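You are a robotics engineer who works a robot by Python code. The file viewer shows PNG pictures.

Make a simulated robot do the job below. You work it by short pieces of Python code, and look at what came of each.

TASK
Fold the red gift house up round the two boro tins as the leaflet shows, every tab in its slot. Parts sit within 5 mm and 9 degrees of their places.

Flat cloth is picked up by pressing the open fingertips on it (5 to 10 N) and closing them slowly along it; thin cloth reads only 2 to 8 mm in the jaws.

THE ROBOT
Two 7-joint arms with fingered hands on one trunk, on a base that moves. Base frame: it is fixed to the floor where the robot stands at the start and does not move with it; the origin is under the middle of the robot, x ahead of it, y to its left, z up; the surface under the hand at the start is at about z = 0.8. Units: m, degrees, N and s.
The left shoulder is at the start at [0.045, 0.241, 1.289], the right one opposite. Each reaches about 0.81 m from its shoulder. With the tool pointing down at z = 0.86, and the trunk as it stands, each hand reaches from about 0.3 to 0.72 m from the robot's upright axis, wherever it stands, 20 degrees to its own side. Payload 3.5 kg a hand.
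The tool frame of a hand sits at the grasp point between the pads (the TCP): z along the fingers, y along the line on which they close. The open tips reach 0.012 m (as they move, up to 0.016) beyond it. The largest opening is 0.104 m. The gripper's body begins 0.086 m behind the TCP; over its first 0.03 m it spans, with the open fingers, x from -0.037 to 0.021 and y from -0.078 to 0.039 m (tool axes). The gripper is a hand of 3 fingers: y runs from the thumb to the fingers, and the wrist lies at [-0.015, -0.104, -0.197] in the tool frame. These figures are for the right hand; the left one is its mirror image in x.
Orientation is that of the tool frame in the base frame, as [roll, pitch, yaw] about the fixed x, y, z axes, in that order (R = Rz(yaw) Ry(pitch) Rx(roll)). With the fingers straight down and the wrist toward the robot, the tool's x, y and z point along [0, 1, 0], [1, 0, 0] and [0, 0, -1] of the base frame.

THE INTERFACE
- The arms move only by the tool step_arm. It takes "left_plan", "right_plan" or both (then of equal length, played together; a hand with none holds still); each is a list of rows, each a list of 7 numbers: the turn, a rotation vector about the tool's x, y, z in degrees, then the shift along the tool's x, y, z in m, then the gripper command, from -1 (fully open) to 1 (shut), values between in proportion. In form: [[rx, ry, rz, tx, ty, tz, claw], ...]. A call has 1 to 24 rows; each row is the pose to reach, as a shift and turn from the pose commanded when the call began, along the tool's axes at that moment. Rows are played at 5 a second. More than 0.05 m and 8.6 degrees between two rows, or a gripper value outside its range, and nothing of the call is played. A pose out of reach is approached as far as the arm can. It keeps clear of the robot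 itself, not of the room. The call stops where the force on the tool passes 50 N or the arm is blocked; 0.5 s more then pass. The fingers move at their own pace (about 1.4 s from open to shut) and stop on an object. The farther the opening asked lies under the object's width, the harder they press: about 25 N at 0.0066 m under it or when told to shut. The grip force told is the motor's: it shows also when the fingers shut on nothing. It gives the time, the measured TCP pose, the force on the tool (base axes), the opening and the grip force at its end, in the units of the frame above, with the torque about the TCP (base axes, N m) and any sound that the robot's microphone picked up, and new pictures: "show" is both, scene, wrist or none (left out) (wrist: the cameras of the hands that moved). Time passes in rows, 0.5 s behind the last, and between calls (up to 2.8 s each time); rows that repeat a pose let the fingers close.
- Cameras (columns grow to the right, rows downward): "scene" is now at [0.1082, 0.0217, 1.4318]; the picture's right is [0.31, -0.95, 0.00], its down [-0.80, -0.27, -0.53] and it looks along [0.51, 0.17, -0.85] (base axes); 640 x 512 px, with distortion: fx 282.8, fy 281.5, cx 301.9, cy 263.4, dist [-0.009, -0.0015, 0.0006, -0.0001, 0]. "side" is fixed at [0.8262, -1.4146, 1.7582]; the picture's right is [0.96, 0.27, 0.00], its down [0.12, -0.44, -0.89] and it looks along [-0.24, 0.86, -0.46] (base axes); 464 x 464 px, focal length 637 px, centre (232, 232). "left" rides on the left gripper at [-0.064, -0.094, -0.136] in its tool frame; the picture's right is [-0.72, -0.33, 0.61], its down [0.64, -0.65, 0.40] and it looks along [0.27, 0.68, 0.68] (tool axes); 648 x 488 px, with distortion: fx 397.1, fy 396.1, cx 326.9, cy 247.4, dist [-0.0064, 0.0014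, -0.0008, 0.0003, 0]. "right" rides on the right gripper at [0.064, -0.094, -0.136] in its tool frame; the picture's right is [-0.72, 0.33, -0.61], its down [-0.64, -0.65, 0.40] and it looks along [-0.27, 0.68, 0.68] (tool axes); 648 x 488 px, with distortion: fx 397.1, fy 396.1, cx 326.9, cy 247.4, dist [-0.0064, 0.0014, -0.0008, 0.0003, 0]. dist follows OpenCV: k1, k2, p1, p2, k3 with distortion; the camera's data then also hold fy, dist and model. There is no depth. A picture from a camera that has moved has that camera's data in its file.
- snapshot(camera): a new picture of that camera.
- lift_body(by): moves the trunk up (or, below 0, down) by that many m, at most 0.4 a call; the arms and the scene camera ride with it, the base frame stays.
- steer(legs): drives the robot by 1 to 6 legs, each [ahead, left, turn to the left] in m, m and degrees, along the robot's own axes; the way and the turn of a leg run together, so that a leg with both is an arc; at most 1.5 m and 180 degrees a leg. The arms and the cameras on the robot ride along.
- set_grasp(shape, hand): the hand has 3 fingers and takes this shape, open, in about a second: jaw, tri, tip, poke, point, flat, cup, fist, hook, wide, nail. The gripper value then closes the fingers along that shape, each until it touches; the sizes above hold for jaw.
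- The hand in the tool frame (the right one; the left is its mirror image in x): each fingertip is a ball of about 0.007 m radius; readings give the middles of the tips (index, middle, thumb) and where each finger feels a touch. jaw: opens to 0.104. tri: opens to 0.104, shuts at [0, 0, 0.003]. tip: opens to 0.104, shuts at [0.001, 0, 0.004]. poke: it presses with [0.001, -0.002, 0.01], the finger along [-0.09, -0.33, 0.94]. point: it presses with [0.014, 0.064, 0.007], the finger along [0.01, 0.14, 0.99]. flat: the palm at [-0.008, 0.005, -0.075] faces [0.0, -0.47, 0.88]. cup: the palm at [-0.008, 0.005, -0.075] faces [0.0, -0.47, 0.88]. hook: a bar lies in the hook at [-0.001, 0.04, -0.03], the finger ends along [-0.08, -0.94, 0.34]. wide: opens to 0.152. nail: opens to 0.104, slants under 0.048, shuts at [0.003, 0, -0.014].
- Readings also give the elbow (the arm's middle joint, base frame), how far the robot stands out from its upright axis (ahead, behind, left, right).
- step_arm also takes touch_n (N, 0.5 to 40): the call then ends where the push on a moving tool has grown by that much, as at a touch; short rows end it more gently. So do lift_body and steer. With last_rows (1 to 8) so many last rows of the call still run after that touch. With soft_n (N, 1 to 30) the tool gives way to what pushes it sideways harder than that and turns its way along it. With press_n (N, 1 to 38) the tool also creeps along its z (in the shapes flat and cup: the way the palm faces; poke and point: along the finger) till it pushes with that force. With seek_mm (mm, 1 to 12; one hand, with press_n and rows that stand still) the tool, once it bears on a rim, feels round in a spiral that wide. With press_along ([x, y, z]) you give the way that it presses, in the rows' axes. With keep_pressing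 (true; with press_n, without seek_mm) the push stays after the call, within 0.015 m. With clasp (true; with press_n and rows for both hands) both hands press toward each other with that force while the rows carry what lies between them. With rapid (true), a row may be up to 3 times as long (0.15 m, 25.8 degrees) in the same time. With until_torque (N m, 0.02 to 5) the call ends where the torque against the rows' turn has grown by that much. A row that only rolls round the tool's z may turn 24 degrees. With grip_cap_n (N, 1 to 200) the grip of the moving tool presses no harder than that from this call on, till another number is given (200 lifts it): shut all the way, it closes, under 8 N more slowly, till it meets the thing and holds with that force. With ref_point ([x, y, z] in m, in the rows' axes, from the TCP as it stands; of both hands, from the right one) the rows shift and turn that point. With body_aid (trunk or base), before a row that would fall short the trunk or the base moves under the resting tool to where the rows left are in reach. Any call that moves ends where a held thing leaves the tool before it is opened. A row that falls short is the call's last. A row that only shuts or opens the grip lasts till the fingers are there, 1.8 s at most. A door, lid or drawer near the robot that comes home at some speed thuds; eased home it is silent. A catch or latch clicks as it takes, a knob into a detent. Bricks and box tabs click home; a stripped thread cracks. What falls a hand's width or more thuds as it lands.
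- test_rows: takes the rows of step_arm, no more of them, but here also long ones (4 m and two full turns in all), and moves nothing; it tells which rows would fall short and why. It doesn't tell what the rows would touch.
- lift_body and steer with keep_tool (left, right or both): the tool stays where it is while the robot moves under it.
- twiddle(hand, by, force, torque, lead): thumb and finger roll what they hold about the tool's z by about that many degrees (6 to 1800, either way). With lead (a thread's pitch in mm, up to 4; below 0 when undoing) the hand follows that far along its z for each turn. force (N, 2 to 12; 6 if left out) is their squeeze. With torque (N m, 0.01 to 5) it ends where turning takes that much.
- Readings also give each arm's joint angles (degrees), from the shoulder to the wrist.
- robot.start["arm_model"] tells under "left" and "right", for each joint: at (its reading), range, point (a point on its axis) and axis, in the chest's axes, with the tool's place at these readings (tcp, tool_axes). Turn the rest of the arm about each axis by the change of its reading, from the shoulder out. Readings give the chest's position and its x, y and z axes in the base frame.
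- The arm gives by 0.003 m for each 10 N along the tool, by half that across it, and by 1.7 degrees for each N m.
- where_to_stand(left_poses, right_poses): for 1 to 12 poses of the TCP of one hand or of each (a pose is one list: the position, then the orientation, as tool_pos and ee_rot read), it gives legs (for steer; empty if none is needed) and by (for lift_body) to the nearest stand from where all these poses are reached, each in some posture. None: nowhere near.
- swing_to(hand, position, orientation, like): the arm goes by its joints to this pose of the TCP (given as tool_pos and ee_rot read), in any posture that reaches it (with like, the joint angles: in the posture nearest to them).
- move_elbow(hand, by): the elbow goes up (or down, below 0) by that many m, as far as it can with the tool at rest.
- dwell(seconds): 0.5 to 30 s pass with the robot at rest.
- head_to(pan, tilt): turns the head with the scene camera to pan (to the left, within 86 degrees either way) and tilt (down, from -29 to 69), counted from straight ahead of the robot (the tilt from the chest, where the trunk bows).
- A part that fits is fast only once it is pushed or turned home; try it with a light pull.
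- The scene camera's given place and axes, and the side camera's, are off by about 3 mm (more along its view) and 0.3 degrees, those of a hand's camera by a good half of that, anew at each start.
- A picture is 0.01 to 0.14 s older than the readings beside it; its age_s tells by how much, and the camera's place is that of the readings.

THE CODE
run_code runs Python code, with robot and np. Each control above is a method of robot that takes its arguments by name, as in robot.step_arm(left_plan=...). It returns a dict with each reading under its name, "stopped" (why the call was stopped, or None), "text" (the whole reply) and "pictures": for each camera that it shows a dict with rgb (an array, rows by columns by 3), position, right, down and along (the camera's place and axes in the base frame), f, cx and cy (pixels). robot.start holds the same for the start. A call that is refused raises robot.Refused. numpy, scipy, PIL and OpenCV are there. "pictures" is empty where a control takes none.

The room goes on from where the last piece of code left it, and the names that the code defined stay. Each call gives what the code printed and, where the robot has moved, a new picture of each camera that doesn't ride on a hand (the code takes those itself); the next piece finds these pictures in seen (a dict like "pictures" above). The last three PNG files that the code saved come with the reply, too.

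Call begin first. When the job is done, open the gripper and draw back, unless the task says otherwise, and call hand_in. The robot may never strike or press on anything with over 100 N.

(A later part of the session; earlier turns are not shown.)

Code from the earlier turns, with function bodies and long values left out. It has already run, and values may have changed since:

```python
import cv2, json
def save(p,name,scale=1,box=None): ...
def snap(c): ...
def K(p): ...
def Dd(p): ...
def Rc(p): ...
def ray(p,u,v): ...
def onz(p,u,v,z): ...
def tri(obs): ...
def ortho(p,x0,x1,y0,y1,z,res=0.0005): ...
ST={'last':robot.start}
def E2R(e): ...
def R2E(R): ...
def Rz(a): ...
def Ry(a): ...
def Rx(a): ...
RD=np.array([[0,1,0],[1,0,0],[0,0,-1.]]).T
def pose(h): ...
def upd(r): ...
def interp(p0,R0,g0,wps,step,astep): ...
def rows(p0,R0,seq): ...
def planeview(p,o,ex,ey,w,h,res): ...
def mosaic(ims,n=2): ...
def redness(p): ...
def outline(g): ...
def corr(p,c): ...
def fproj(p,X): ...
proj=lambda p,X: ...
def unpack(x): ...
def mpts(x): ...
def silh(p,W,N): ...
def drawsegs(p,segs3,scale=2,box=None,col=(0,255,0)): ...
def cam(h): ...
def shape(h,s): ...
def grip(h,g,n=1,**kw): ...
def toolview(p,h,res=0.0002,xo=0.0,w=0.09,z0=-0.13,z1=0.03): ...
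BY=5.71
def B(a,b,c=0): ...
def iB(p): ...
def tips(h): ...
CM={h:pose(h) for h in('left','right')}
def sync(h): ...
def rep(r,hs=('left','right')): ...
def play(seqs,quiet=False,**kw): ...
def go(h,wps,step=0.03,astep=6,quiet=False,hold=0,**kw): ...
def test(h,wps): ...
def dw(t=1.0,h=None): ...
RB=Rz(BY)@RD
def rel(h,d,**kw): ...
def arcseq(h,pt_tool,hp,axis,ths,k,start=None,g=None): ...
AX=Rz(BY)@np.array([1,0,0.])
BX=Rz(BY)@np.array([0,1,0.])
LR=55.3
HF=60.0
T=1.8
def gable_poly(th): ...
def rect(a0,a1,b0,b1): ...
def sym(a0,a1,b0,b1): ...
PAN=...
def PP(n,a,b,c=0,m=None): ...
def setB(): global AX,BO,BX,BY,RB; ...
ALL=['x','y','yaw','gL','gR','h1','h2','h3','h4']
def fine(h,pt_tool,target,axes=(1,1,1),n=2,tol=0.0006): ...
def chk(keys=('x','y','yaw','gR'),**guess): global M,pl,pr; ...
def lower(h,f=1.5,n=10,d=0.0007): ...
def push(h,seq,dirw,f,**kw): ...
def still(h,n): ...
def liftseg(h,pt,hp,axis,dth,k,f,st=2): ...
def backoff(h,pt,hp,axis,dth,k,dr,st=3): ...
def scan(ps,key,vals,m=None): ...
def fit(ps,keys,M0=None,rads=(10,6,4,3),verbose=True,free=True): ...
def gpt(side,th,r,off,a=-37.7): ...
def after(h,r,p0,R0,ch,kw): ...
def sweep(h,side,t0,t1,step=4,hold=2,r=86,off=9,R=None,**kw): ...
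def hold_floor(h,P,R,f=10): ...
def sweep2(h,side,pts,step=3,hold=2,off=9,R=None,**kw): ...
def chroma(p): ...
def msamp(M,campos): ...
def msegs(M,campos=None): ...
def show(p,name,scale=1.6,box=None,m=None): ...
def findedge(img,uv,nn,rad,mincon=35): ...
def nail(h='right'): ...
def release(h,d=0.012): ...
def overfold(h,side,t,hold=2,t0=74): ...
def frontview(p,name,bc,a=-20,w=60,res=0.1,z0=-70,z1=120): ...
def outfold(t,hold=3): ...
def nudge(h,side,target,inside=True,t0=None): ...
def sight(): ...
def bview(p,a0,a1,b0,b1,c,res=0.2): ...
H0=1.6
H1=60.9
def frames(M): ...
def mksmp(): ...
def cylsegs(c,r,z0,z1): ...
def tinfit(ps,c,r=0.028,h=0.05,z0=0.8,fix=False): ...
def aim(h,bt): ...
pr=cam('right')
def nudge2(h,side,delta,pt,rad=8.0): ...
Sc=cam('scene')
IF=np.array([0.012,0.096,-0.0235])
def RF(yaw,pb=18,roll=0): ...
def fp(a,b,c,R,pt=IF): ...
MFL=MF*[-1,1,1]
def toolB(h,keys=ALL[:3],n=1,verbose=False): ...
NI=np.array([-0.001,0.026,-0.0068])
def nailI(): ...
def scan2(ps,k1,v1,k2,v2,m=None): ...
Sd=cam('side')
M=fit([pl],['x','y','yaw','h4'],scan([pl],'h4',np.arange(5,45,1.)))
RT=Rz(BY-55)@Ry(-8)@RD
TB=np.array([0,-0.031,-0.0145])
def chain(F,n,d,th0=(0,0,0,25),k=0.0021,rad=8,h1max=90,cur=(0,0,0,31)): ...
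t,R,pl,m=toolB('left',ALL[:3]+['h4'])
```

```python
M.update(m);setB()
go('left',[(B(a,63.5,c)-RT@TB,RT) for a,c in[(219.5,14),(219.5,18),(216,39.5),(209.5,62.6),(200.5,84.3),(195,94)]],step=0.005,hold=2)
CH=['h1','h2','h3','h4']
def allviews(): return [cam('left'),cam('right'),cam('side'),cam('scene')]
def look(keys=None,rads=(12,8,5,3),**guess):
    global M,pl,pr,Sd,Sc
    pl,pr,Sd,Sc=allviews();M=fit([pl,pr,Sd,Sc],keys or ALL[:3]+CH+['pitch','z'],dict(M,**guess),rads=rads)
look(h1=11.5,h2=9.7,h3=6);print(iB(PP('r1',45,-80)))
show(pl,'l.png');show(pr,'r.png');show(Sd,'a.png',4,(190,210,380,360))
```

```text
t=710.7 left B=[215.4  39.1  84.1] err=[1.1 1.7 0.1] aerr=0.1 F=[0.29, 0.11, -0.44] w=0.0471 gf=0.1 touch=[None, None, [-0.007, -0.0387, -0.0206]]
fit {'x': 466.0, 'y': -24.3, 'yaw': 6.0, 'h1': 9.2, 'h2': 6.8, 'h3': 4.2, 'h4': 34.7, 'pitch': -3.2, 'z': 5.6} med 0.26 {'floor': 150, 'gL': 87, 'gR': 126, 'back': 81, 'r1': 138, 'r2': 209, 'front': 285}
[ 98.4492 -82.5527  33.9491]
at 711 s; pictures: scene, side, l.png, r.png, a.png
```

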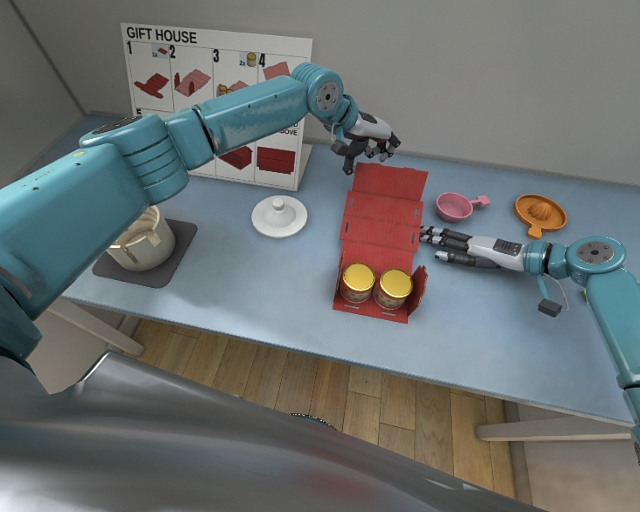

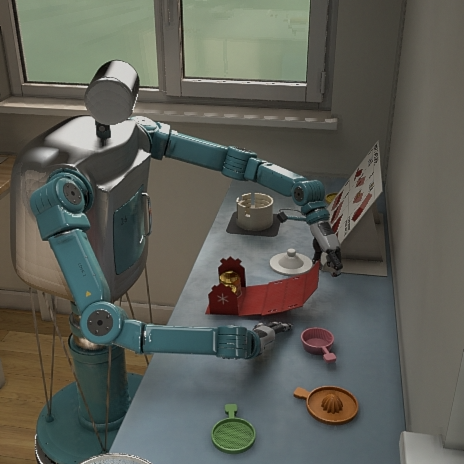

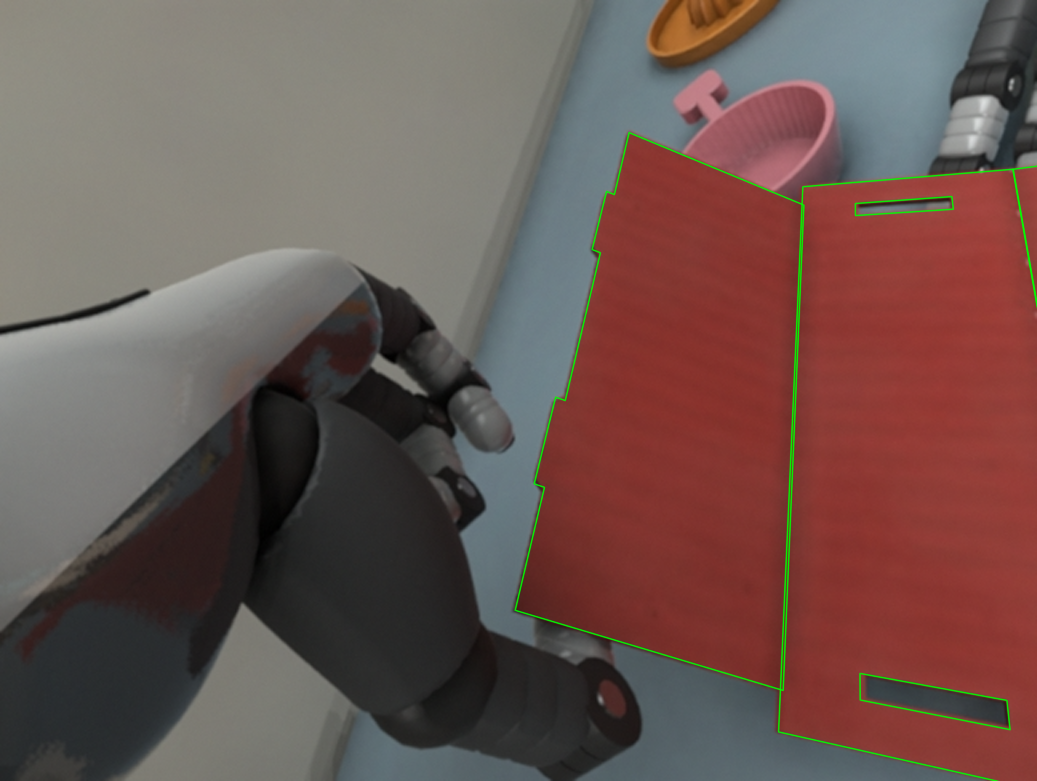

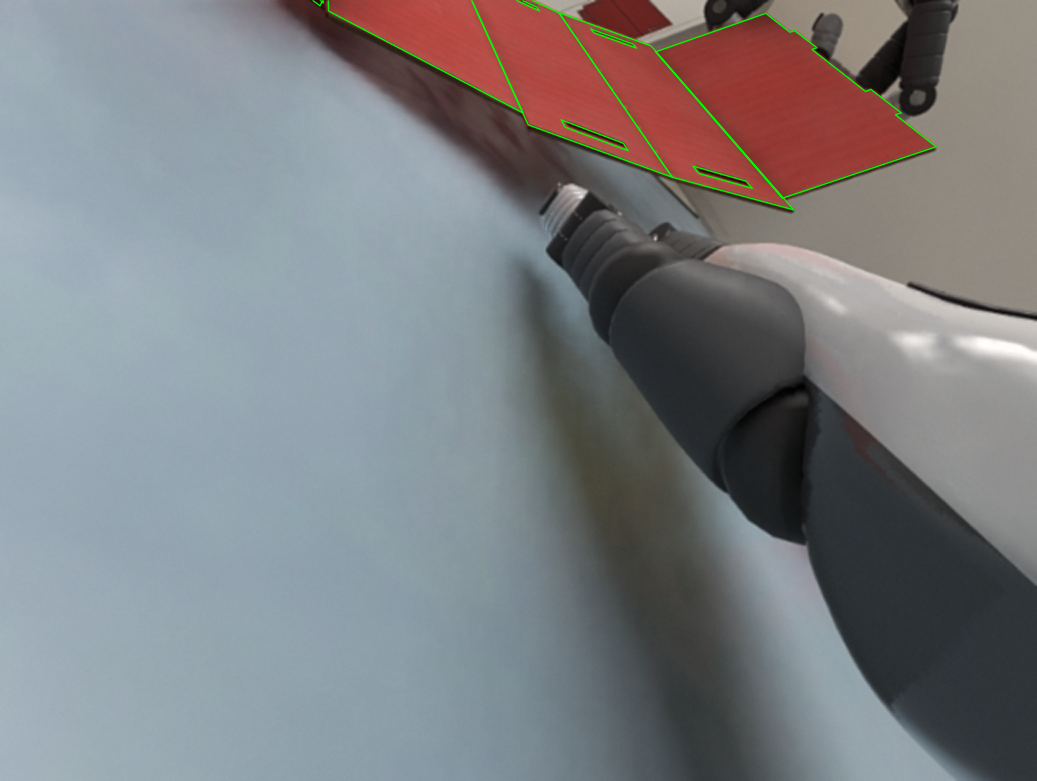

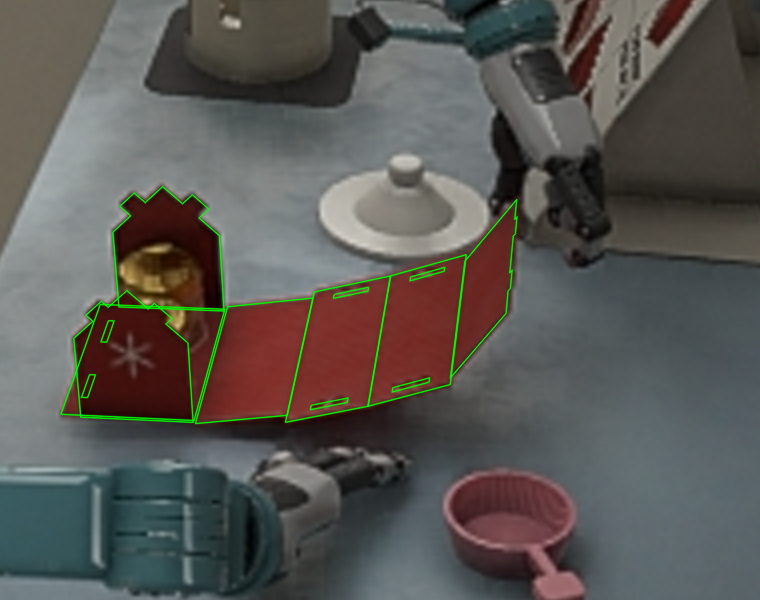

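```python
setB()
test('right',[fp(104,-95,12,RF(72)),fp(104,-62,12,RF(72))])
r=go('right',[fp(104,-95,12,RF(72)),fp(104,-62,12,RF(72))],step=0.006,hold=2)
print(iB(tips('right')[0]),iB(tips('right')[1]),iB(tips('right')[2]),r['right_elbow'],r['right_joint angles'])
p0=CM['left'][0]
go('left',[(p0+Rz(BY)@np.array([0.008,0,-0.012]),None),(p0+Rz(BY)@np.array([0.02,0,-0.035]),None),(p0+Rz(BY)@np.array([0.032,0,-0.055]),None)],step=0.005,hold=2)
look(pitch=0,z=0,h1=9,h2=5,h3=3,h4=31);show(pl,'l.png');show(pr,'r.png');show(Sd,'a.png',4,(190,210,380,360))
```

```text
every row is in reach
right fingertips at the last pose, as now bent (base frame): [[0.576, -0.075, 0.812], [0.601, -0.069, 0.81], [0.539, -0.112, 0.822]]
 t=712.8 right B=[  89.2 -144.6  -40.5] err=[-0.2  0.8 -0.4] aerr=0.4 F=[-0.65, 0.0, -0.08] w=0.096 gf=0.0 touch=None
[104.1947 -60.4092  12.1574] [130.1636 -57.673    9.3759] [ 63.984  -93.5047  22.0024] [0.2732, -0.3536, 0.9423] [48.3, 25.3, -30.2, 61.7, 89.4, -70.3, -76.3]
 t=716.5 left B=[248.9  42.7  26.5] err=[-0.5  0.7 -1.9] aerr=0.1 F=[-0.04, -0.04, 0.13] w=0.0471 gf=0.0 touch=[None, None, [-0.0118, -0.0368, -0.0626]]
fit {'x': 464.3, 'y': -24.2, 'yaw': 5.9, 'h1': 7.0, 'h2': 0.8, 'h3': 0.8, 'h4': 31.5, 'pitch': -3.8, 'z': 6.8} med 0.26 {'floor': 144, 'gL': 78, 'gR': 130, 'back': 91, 'r1': 129, 'r2': 160, 'front': 265}
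at 717 s; pictures: scene, side, l.png, r.png, a.png
```

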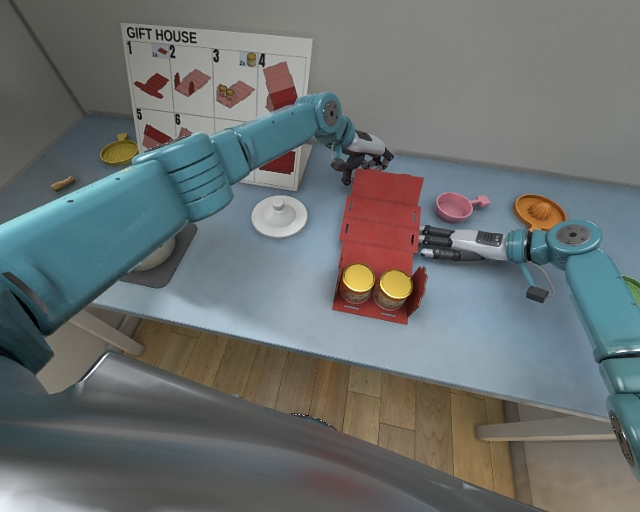

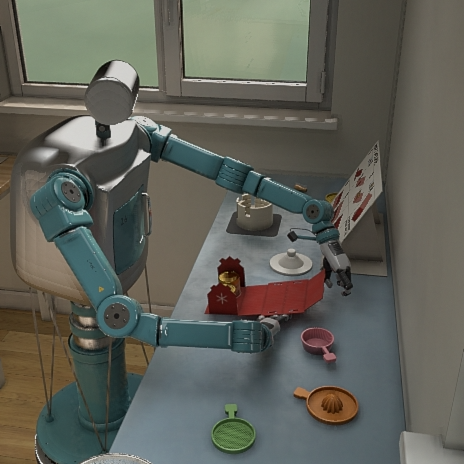

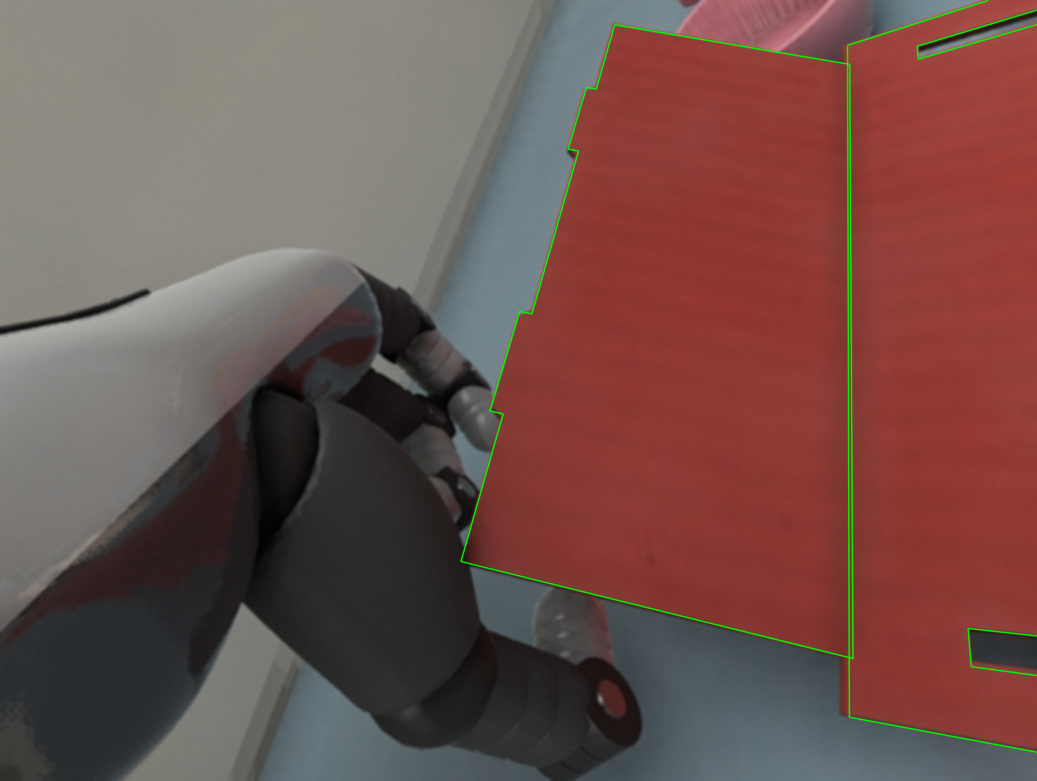

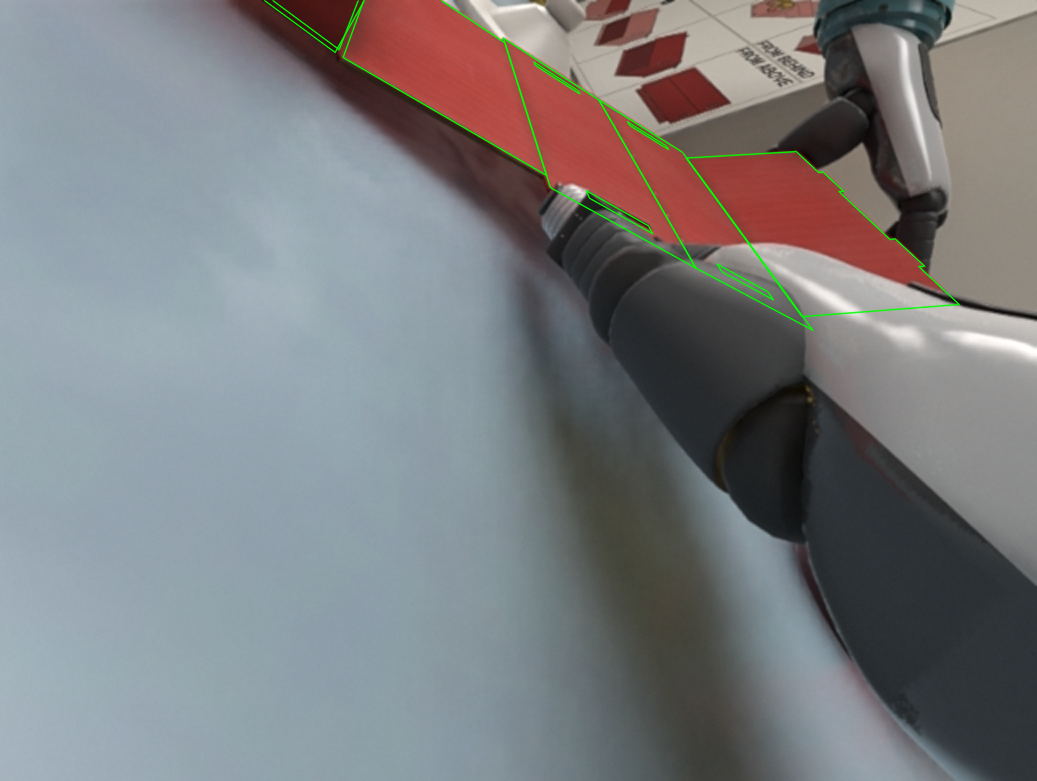

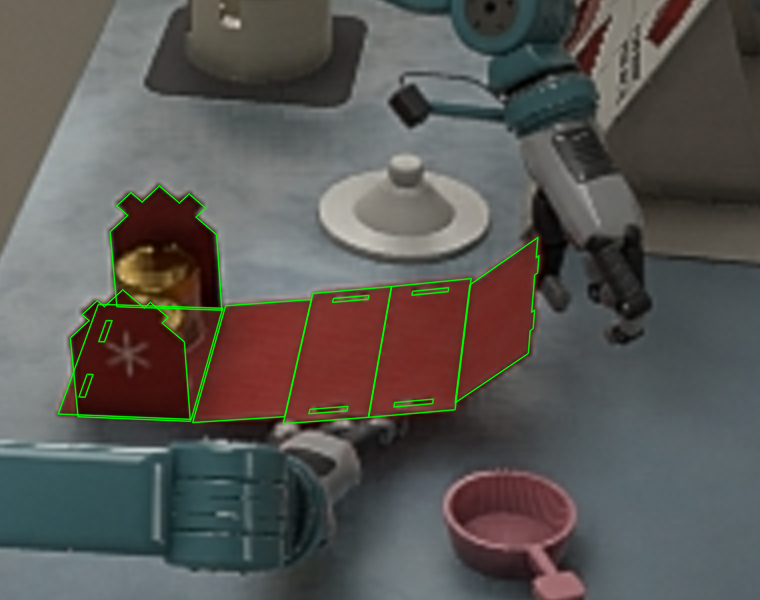

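```python
p0=CM['left'][0]
go('left',[(p0+Rz(BY)@np.array([0.006,0.025,0]),None),(p0+Rz(BY)@np.array([0.0,0.03,0.11]),None)],step=0.012,quiet=True)
go('left',[(B(40,120,200),Rz(BY-55)@RD)],step=0.025,quiet=True)
shape('left','flat');dw(1);print(ST['last']['left_fingertips'])
RH=RF(-58,6);IFL=IF*[-1,1,1]
look();setB()
def tinpos(ps,b):
    c=PP('floor',-37.4,b);x=tinfit(ps,c[:2],0.0293,0.0503,0.802,fix=True);return iB(np.r_[x[:2],0.8])
go('left',[fp(-60,30,170,RH,MFL),fp(-42,-27,110,RH,MFL),fp(-42,-27,80,RH,MFL)],step=0.02,hold=1)
print([iB(t).round(0) for t in tips('left')],ST['last']['left_elbow'])
look();show(pl,'l.png');show(Sc,'b.png',4,(250,130,480,340));show(Sd,'a.png',4,(170,190,380,360))
```

```text
left flat [[-0.01, 0.0925, -0.021], [0.0104, 0.0992, -0.012], [-0.0489, 0.0515, -0.0448]] 0.0961
[[-0.0112, 0.0942, -0.0219], [0.0105, 0.1059, -0.0185], [-0.0398, 0.0556, -0.0474]]
fit {'x': 463.3, 'y': -22.6, 'yaw': 7.2, 'h1': 6.2, 'h2': 1.5, 'h3': 0.1, 'h4': 31.9, 'pitch': -4.8, 'z': 6.8} med 0.24 {'floor': 165, 'gL': 109, 'gR': 177, 'back': 121, 'r1': 211, 'r2': 208, 'front': 277}
 t=725.9 left B=[-78.5 114.1 157.4] err=[ 24.1  58.1 108.3] aerr=2.1 F=[0.2, -0.3, 0.3] w=0.0 gf=0.1 touch=None
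   > left hand out of reach, approached as far as the arm can: row 7 (row 7: joint 4 at its end (1 is at the shoulder); short by 0.009 m and 0.0 degrees)
[array([-40.,  30., 186.]), array([-15.,  31., 183.]), array([-85.,  49., 209.])] [0.2901, 0.4558, 1.0987]
fit {'x': 463.0, 'y': -21.5, 'yaw': 7.4, 'h1': 6.5, 'h2': 1.3, 'h3': -0.0, 'h4': 32.0, 'pitch': -5.0, 'z': 7.4} med 0.25 {'floor': 254, 'gL': 142, 'gR': 191, 'back': 117, 'r1': 198, 'r2': 167, 'front': 219}
at 726 s; pictures: scene, side, l.png, b.png, a.png
```

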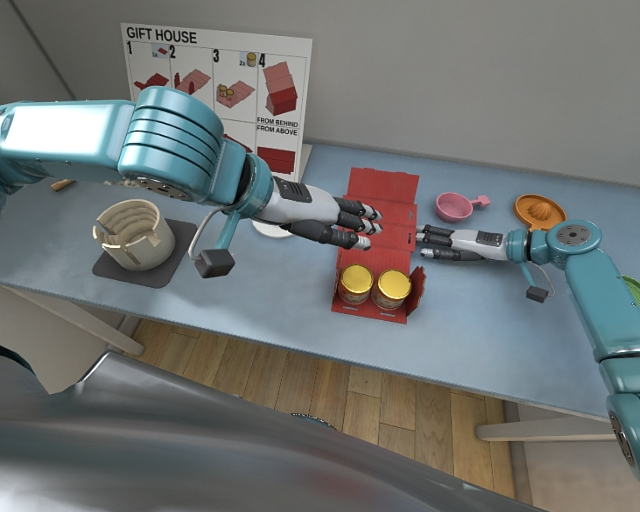

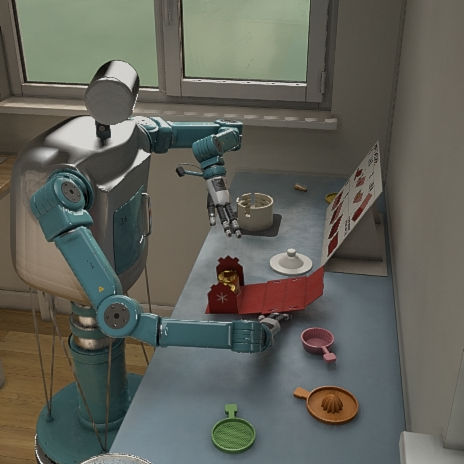

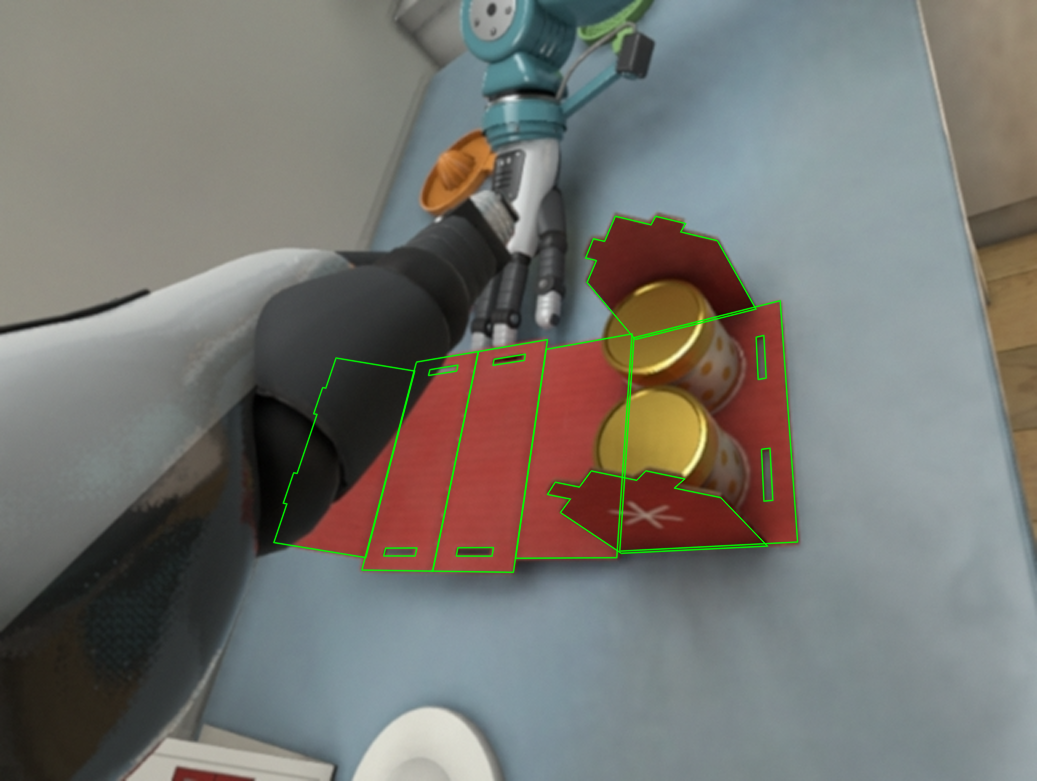

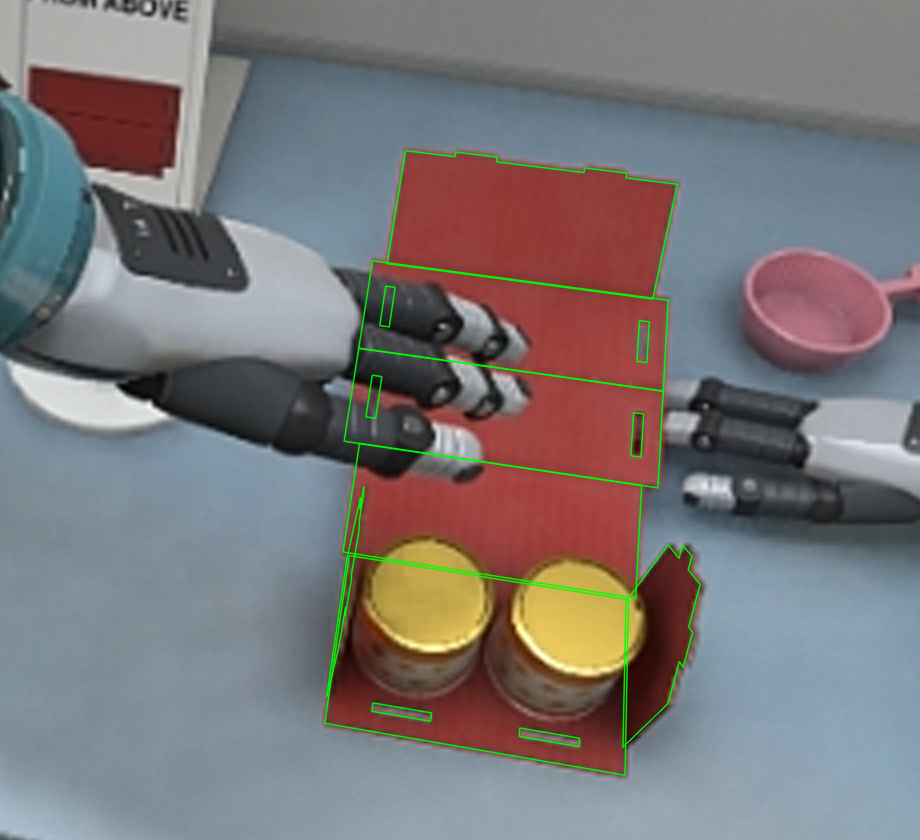

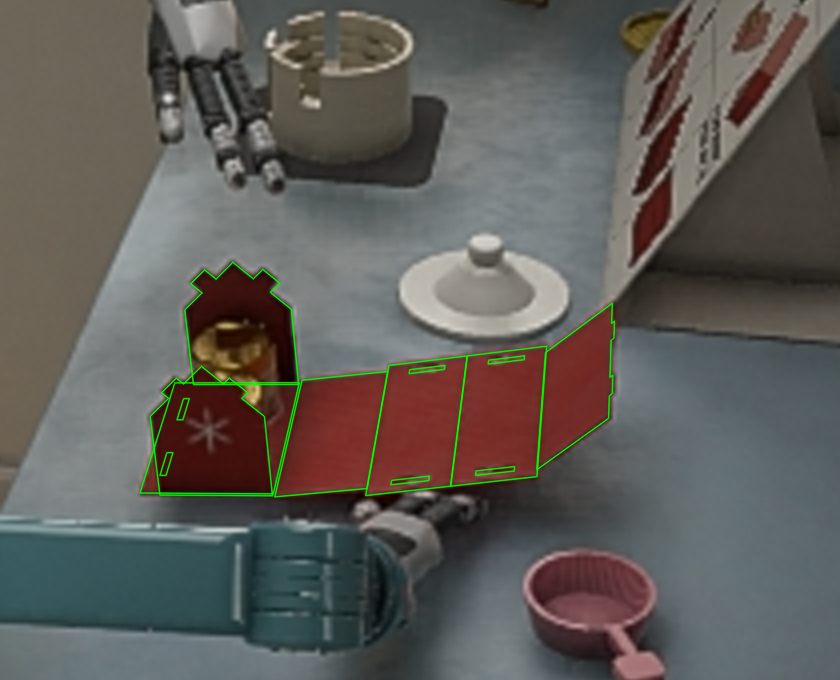

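```python
sync('left');setB()
_after=after
def after(h,r,p0,R0,ch,kw):
    _after(h,r,p0,R0,ch,kw)
    if 'out of reach' in r['text'] and not r['stopped']:
        sync(h);r['stopped']='fell short: '+[l for l in r['text'].split('\n') if 'out of reach' in l][0]
def caps(l):
    o=[]
    for (n,pts) in l:
        for a,b in zip(pts[:-1],pts[1:]):
            a=np.array(a,float);b=np.array(b,float);k=max(2,int(np.linalg.norm(b[:3]-a[:3])/3)+1)
            o+=[(n,a+(b-a)*t) for t in np.linspace(0,1,k)]
    return np.array([x[0] for x in o]),np.array([x[1] for x in o])
BODY=[('palm',[(14,30,-83,10),(5,-45,-125,20)]),('palm',[(-17,30,-81,10),(-15,-45,-125,18)]),('wrist',[(-15,-60,-148,35),(-15,-104,-197,48)]),('cam',[(64,-94,-136,22),(30,-100,-175,8)])]
FLAT=caps([('index',[(9,32,-80,9),(10,72,-50,8),(11,87,-35,7.5),(11.5,96.5,-23,7)]),('middle',[(-11,32,-78,9),(-11,77,-46,8),(-11,95,-31,7.5),(-11,106,-19,7)]),('thumb',[(12,-30,-98,14),(28,8,-76,12),(37,38,-57,9),(40,58,-47,8.5)])]+BODY)
def hpts(h,p,R,H=FLAT):
    q=H[1].copy()
    if h=='left': q[:,0]*=-1
    return q[:,:3]@R.T+p*1000,q[:,3]
def pdist(W,m,n):
    o,R=frames(m)[n];l=(W-o)@R;poly=PAN[n][0].astype(np.float32).reshape(-1,1,2)
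    d=np.array([max(0,-cv2.pointPolygonTest(poly,(float(x),float(y)),True)) for x,y in l[:,:2]]);return np.hypot(d,l[:,2])-T/2,l
def clear(h,p,R,m,H=FLAT,pans=None,top=4):
    W,r=hpts(h,p,R,H);out=[]
    for n in pans or PAN:
        d,l=pdist(W,m,n);d=d-r
        for part in set(H[0]):
            i=np.where(H[0]==part)[0];j=i[d[i].argmin()];out.append((round(d[j],1),str(part),n,tuple(np.round(l[j,:2]).astype(int).tolist())))
    for part in set(H[0]):
        i=H[0]==part;out.append((round((W[i,2]-r[i]).min()-800,1),str(part),'table',()))
    return [(float(a),b,c,d) for a,b,c,d in sorted(out)[:top]]
mE=dict(M,pitch=0,z=0,h1=90,h2=45,h3=0,h4=31)
for yw,pb,a in[(-58,6,-48),(-58,14,-48),(-50,10,-48),(-50,14,-45),(-45,10,-45)]:
    p,R=fp(a,-30,57,RF(yw,pb),MFL);print(yw,pb,a,clear('left',p,R,mE));test('left',[fp(a,-30,95,RF(yw,pb),MFL),(p,R)])
```

```text
-58 6 -48 [(0.4, 'palm', 'front', (58, 80)), (15.0, 'palm', 'r2', (56, 61)), (17.6, 'wrist', 'front', (66, 123)), (20.2, 'thumb', 'front', (59, 79))]
every row is in reach
left fingertips at the last pose, as now bent (base frame): [[0.4, -0.063, 0.857], [0.425, -0.058, 0.855], [0.352, -0.05, 0.878]]
-58 14 -48 [(20.9, 'palm', 'gL', (-90, 99)), (22.6, 'palm', 'front', (55, 83)), (26.5, 'index', 'gR', (-71, -58)), (26.6, 'palm', 'r2', (34, 48))]
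left hand would fall short: row 1 (row 1: joint 4 at its end (1 is at the shoulder); short by 0.118 m and 10.0 degrees; another posture of the arm reaches the last pose; with body_aid the robot looks for a place from which the rows are in reach)
left fingertips at the last pose, as now bent (base frame): [[0.4, -0.063, 0.855], [0.425, -0.058, 0.855], [0.35, -0.048, 0.87]]
-50 10 -48 [(13.3, 'palm', 'front', (53, 83)), (15.7, 'wrist', 'front', (87, 115)), (23.3, 'index', 'gR', (-70, -58)), (27.9, 'middle', 'r1', (43, -20))]
left hand would fall short: row 1, 2 (row 1: joint 4 at its end (1 is at the shoulder); short by 0.12 m and 10.0 degrees; the last pose is in reach with the trunk moved by 0.05 m; with body_aid the robot looks for a place from which the rows are in reach)
left fingertips at the last pose, as now bent (base frame): [[0.401, -0.066, 0.856], [0.425, -0.058, 0.855], [0.35, -0.059, 0.874]]
-50 14 -45 [(21.8, 'wrist', 'front', (85, 120)), (23.4, 'index', 'gR', (-67, -58)), (23.5, 'palm', 'front', (47, 82)), (26.6, 'middle', 'r1', (41, -20))]
left hand would fall short: row 1 (row 1: joint 4 at its end (1 is at the shoulder); short by 0.124 m and 13.0 degrees; another posture of the arm reaches the last pose; with body_aid the robot looks for a place from which the rows are in reach)
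left fingertips at the last pose, as now bent (base frame): [[0.404, -0.066, 0.855], [0.428, -0.058, 0.855], [0.353, -0.058, 0.87]]
-45 10 -45 [(12.2, 'palm', 'front', (64, 79)), (13.6, 'wrist', 'front', (96, 104)), (21.5, 'index', 'gR', (-66, -58)), (26.3, 'middle', 'r1', (42, -21))]
left hand would fall short: row 1, 2 (row 1: joint 4 at its end (1 is at the shoulder); short by 0.129 m and 14.0 degrees; the last pose is in reach with the trunk moved by 0.05 m; with body_aid the robot looks for a place from which the rows are in reach)
left fingertips at the last pose, as now bent (base frame): [[0.404, -0.067, 0.856], [0.428, -0.058, 0.855], [0.354, -0.065, 0.874]]
at 726 s; pictures: scene, side
```

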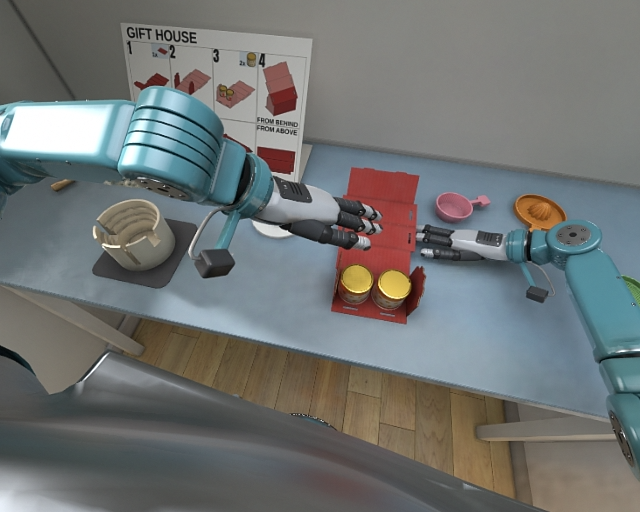

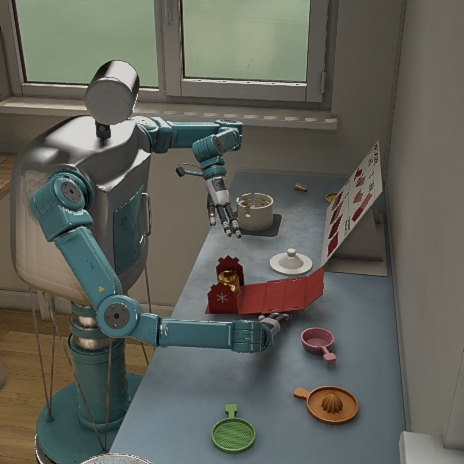

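```python
import inspect
look()
print({k:round(v,1) for k,v in M.items()})
show(Sd,'a.png',4,(170,190,380,360)); show(Sc,'b.png',3.5,(250,130,480,340)); show(pl,'c.png',1.5)
for h in ('left','right'): print(h, np.round([iB(t) for t in tips(h)],1), CM[h][0], ST['last'][h+'_joints'] if h+'_joints' in ST['last'] else '')
print(ST['last'].keys())
```

```text
fit {'x': 462.9, 'y': -21.6, 'yaw': 7.4, 'h1': 6.6, 'h2': 1.3, 'h3': 0.1, 'h4': 32.0, 'pitch': -5.0, 'z': 7.3} med 0.25 {'floor': 254, 'gL': 141, 'gR': 196, 'back': 115, 'r1': 195, 'r2': 165, 'front': 219}
{'x': 462.9, 'y': -21.6, 'yaw': 7.4, 'gL': 90.4, 'gR': 90.2, 'h1': 6.6, 'h2': 1.3, 'h3': 0.1, 'h4': 32.0, 'z': 7.3, 'roll': 0, 'pitch': -5.0}
left [[-39.2  28.6 186. ]
 [-14.4  29.8 183.4]
 [-84.5  48.2 208.8]] [0.3712 0.0808 0.9579] 
right [[105.6 -67.3  12.2]
 [131.8 -65.   10.4]
 [ 64.8 -98.2  22.1]] [ 0.57   -0.1596  0.7604] 
dict_keys(['stopped', 'text', 'time', 'left_tool_pos', 'left_ee_rot', 'left_contact_force', 'left_wrist_torque', 'left_gripper_width', 'left_grip_force', 'left_shape', 'left_fingertips', 'left_joint angles', 'left_elbow', 'right_tool_pos', 'right_ee_rot', 'right_contact_force', 'right_wrist_torque', 'right_gripper_width', 'right_grip_force', 'right_shape', 'right_fingertips', 'right_joint angles', 'right_elbow', 'trunk travel left (down, up)', 'robot x, y, heading', 'stands out', 'chest position', 'chest axes', 'head pan, tilt', 'pictures', 'arm_model', "left joints allow a turn about the tool's z of", 'taken', "right joints allow a turn about the tool's z of", 'left_mean force', 'right_mean force', 'right_touch', 'stopped in row 23 (right hand)', 'stopped in row 18 (right hand)', 'left_touch', 'stopped in row 7 (left hand)', 'left_still pressing with', 'stopped in row 9 (right hand)', 'stopped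 in row 4 (right hand)', 'stopped in row 3 (right hand)', 'stopped in row 5 (left hand)', 'stopped in row 2 (left hand)', 'stopped in row 7 (right hand)', 'right_still pressing with', 'stopped in row 6 (right hand)', 'stopped in row 12 (right hand)', 'left hand out of reach, approached as far as the arm can'])
at 726 s; pictures: a.png, b.png, c.png
```

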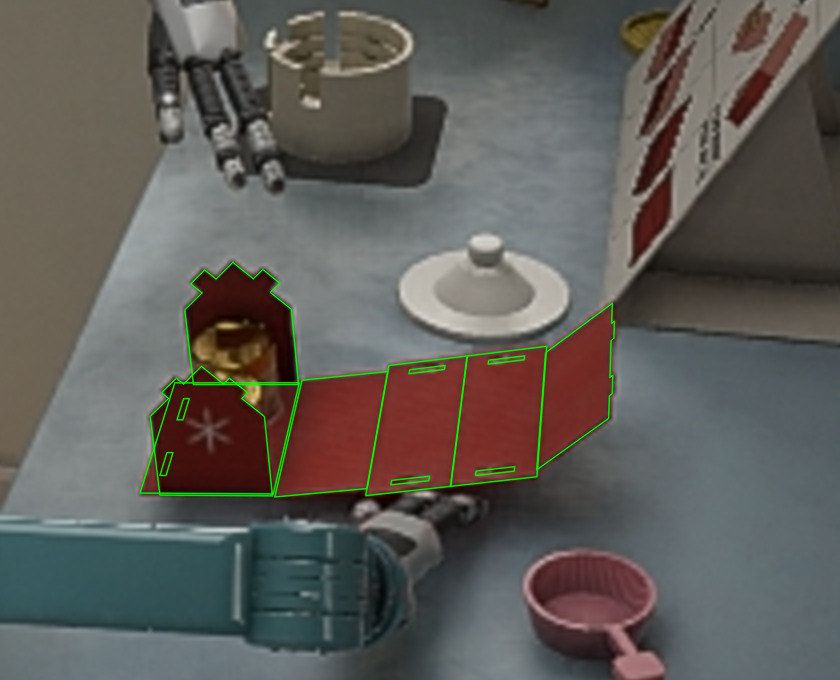

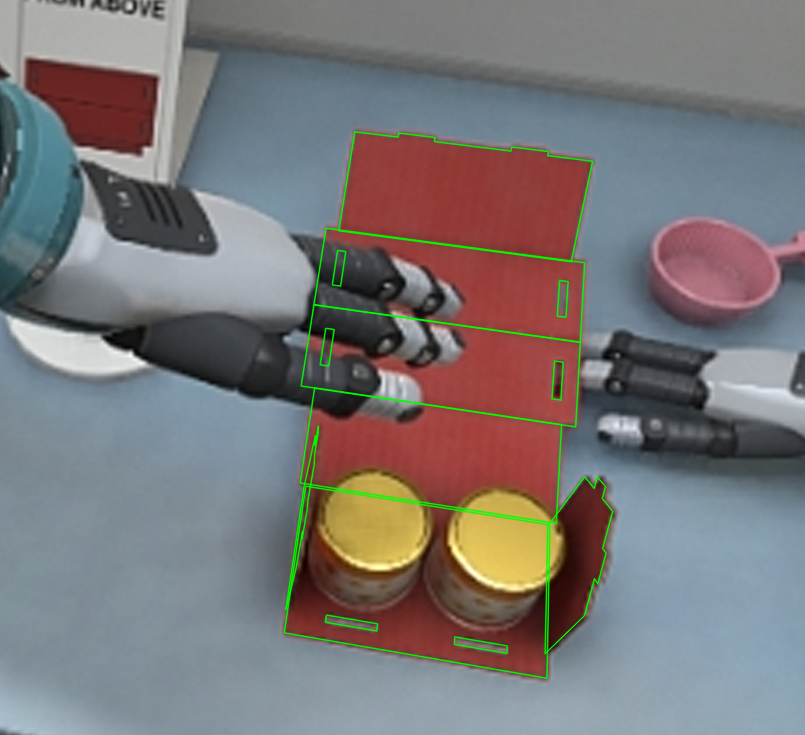

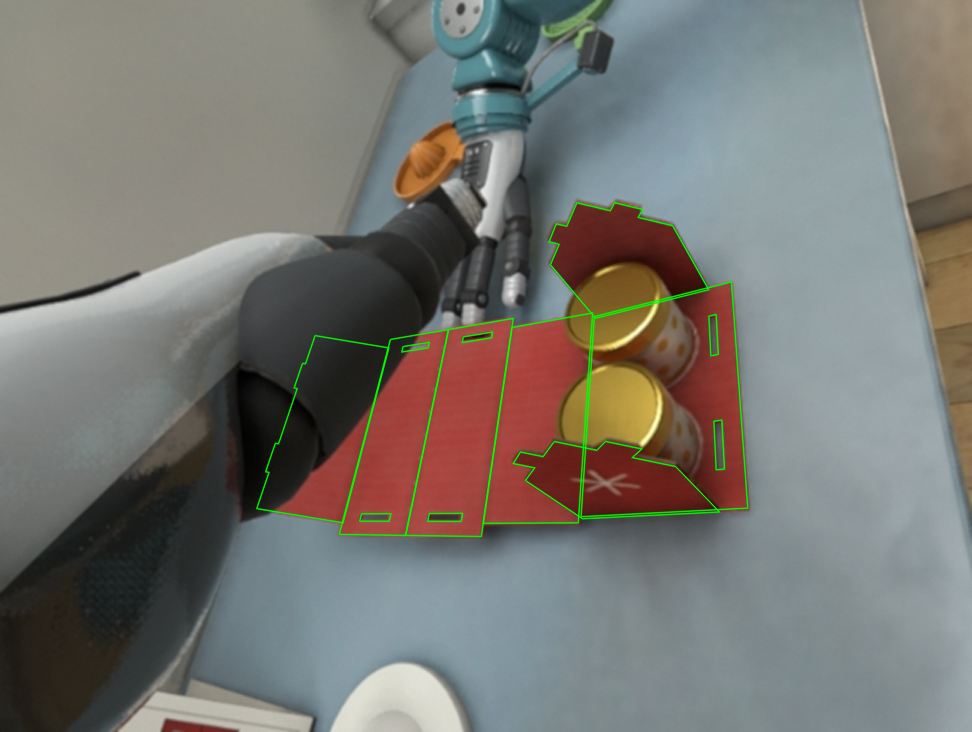

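```python
print(np.round(RB.T@CM['left'][1],2)); print(np.round(RB.T@RF(-58,6),2))
wps=[fp(-40,-15,140,RF(-58,6),MFL),fp(-46,-28,100,RF(-58,6),MFL),fp(-48,-30,80,RF(-58,10),MFL),fp(-48,-30,57,RF(-58,14),MFL)]
test('left',wps)
for w in wps: print(clear('left',*w,M), clear('left',*w,mE,pans=['r1','r2','front','back'],top=2))
```

```text
[[ 0.52 -0.85 -0.06]
 [ 0.85  0.52  0.03]
 [ 0.   -0.07  1.  ]]
[[ 0.53 -0.84 -0.09]
 [ 0.85  0.53  0.06]
 [ 0.   -0.1   0.99]]
every row is in reach
left fingertips at the last pose, as now bent (base frame): [[0.4, -0.063, 0.855], [0.425, -0.058, 0.855], [0.35, -0.048, 0.87]]
[(57.1, 'middle', 'gR', (-27, -134)), (57.6, 'index', 'gR', (-51, -139)), (73.8, 'middle', 'gL', (-45, 165)), (85.3, 'index', 'gL', (-60, 161))] [(3.9, 'index', 'r2', (47, -19)), (4.7, 'thumb', 'front', (36, 1))]
[(30.2, 'index', 'gR', (-60, -100)), (31.8, 'middle', 'gR', (-36, -95)), (54.0, 'middle', 'gL', (-67, 141)), (54.0, 'palm', 'gL', (-70, 152))] [(-13.0, 'thumb', 'front', (61, 59)), (-9.5, 'middle', 'front', (0, 24))]
[(26.5, 'index', 'gR', (-64, -80)), (29.9, 'middle', 'gR', (-40, -75)), (33.6, 'palm', 'gL', (-76, 126)), (37.4, 'middle', 'gL', (-78, 123))] [(-9.1, 'palm', 'front', (58, 74)), (4.9, 'palm', 'r2', (53, 46))]
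[(15.8, 'palm', 'gL', (-83, 100)), (22.5, 'middle', 'gL', (-84, 96)), (26.6, 'index', 'gR', (-66, -56)), (29.9, 'middle', 'gR', (-42, -52))] [(22.6, 'palm', 'front', (55, 83)), (26.6, 'palm', 'r2', (34, 48))]
at 726 s; pictures: scene, side
```

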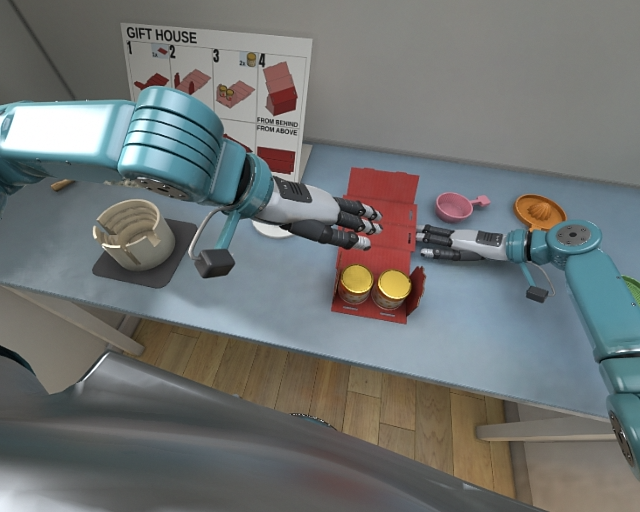

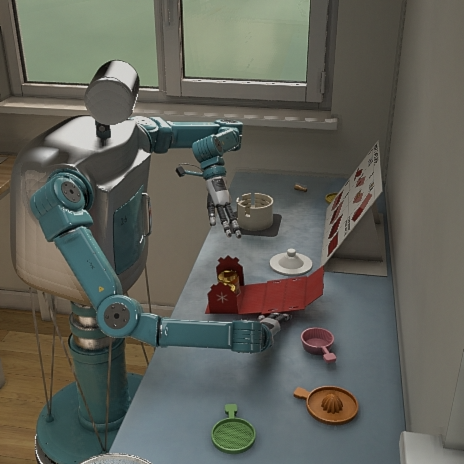

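```python
wps=[fp(-40,-15,140,RF(-58,6),MFL),fp(-44,-28,100,RF(-58,6),MFL),fp(-45,-30,82,RF(-58,10),MFL),fp(-45,-30,70,RF(-58,13),MFL)]
r=go('left',wps,step=0.015,astep=4,hold=1)
print(np.round([iB(t) for t in tips('left')],1))
look()
show(Sd,'a.png',4,(170,190,380,360)); show(Sc,'b.png',3.5,(250,130,480,340)); show(pl,'c.png',1.5)
```

```text
t=729.0 left B=[-101.9   46.8   24.4] err=[ 2.3 -0.8 -1.9] aerr=0.3 F=[0.2, -0.1, 0.1] w=0.0 gf=0.1 touch=None
[[ -65.7  -32.8   67.1]
 [ -40.8  -31.8   66.4]
 [-112.8  -10.9   83.3]]
fit {'x': 461.4, 'y': -20.3, 'yaw': 8.0, 'h1': 6.4, 'h2': 1.1, 'h3': 0.2, 'h4': 32.1, 'pitch': -4.8, 'z': 6.5} med 0.29 {'floor': 179, 'gL': 103, 'gR': 174, 'back': 110, 'r1': 158, 'r2': 141, 'front': 206}
at 729 s; pictures: scene, side, a.png, b.png, c.png
```

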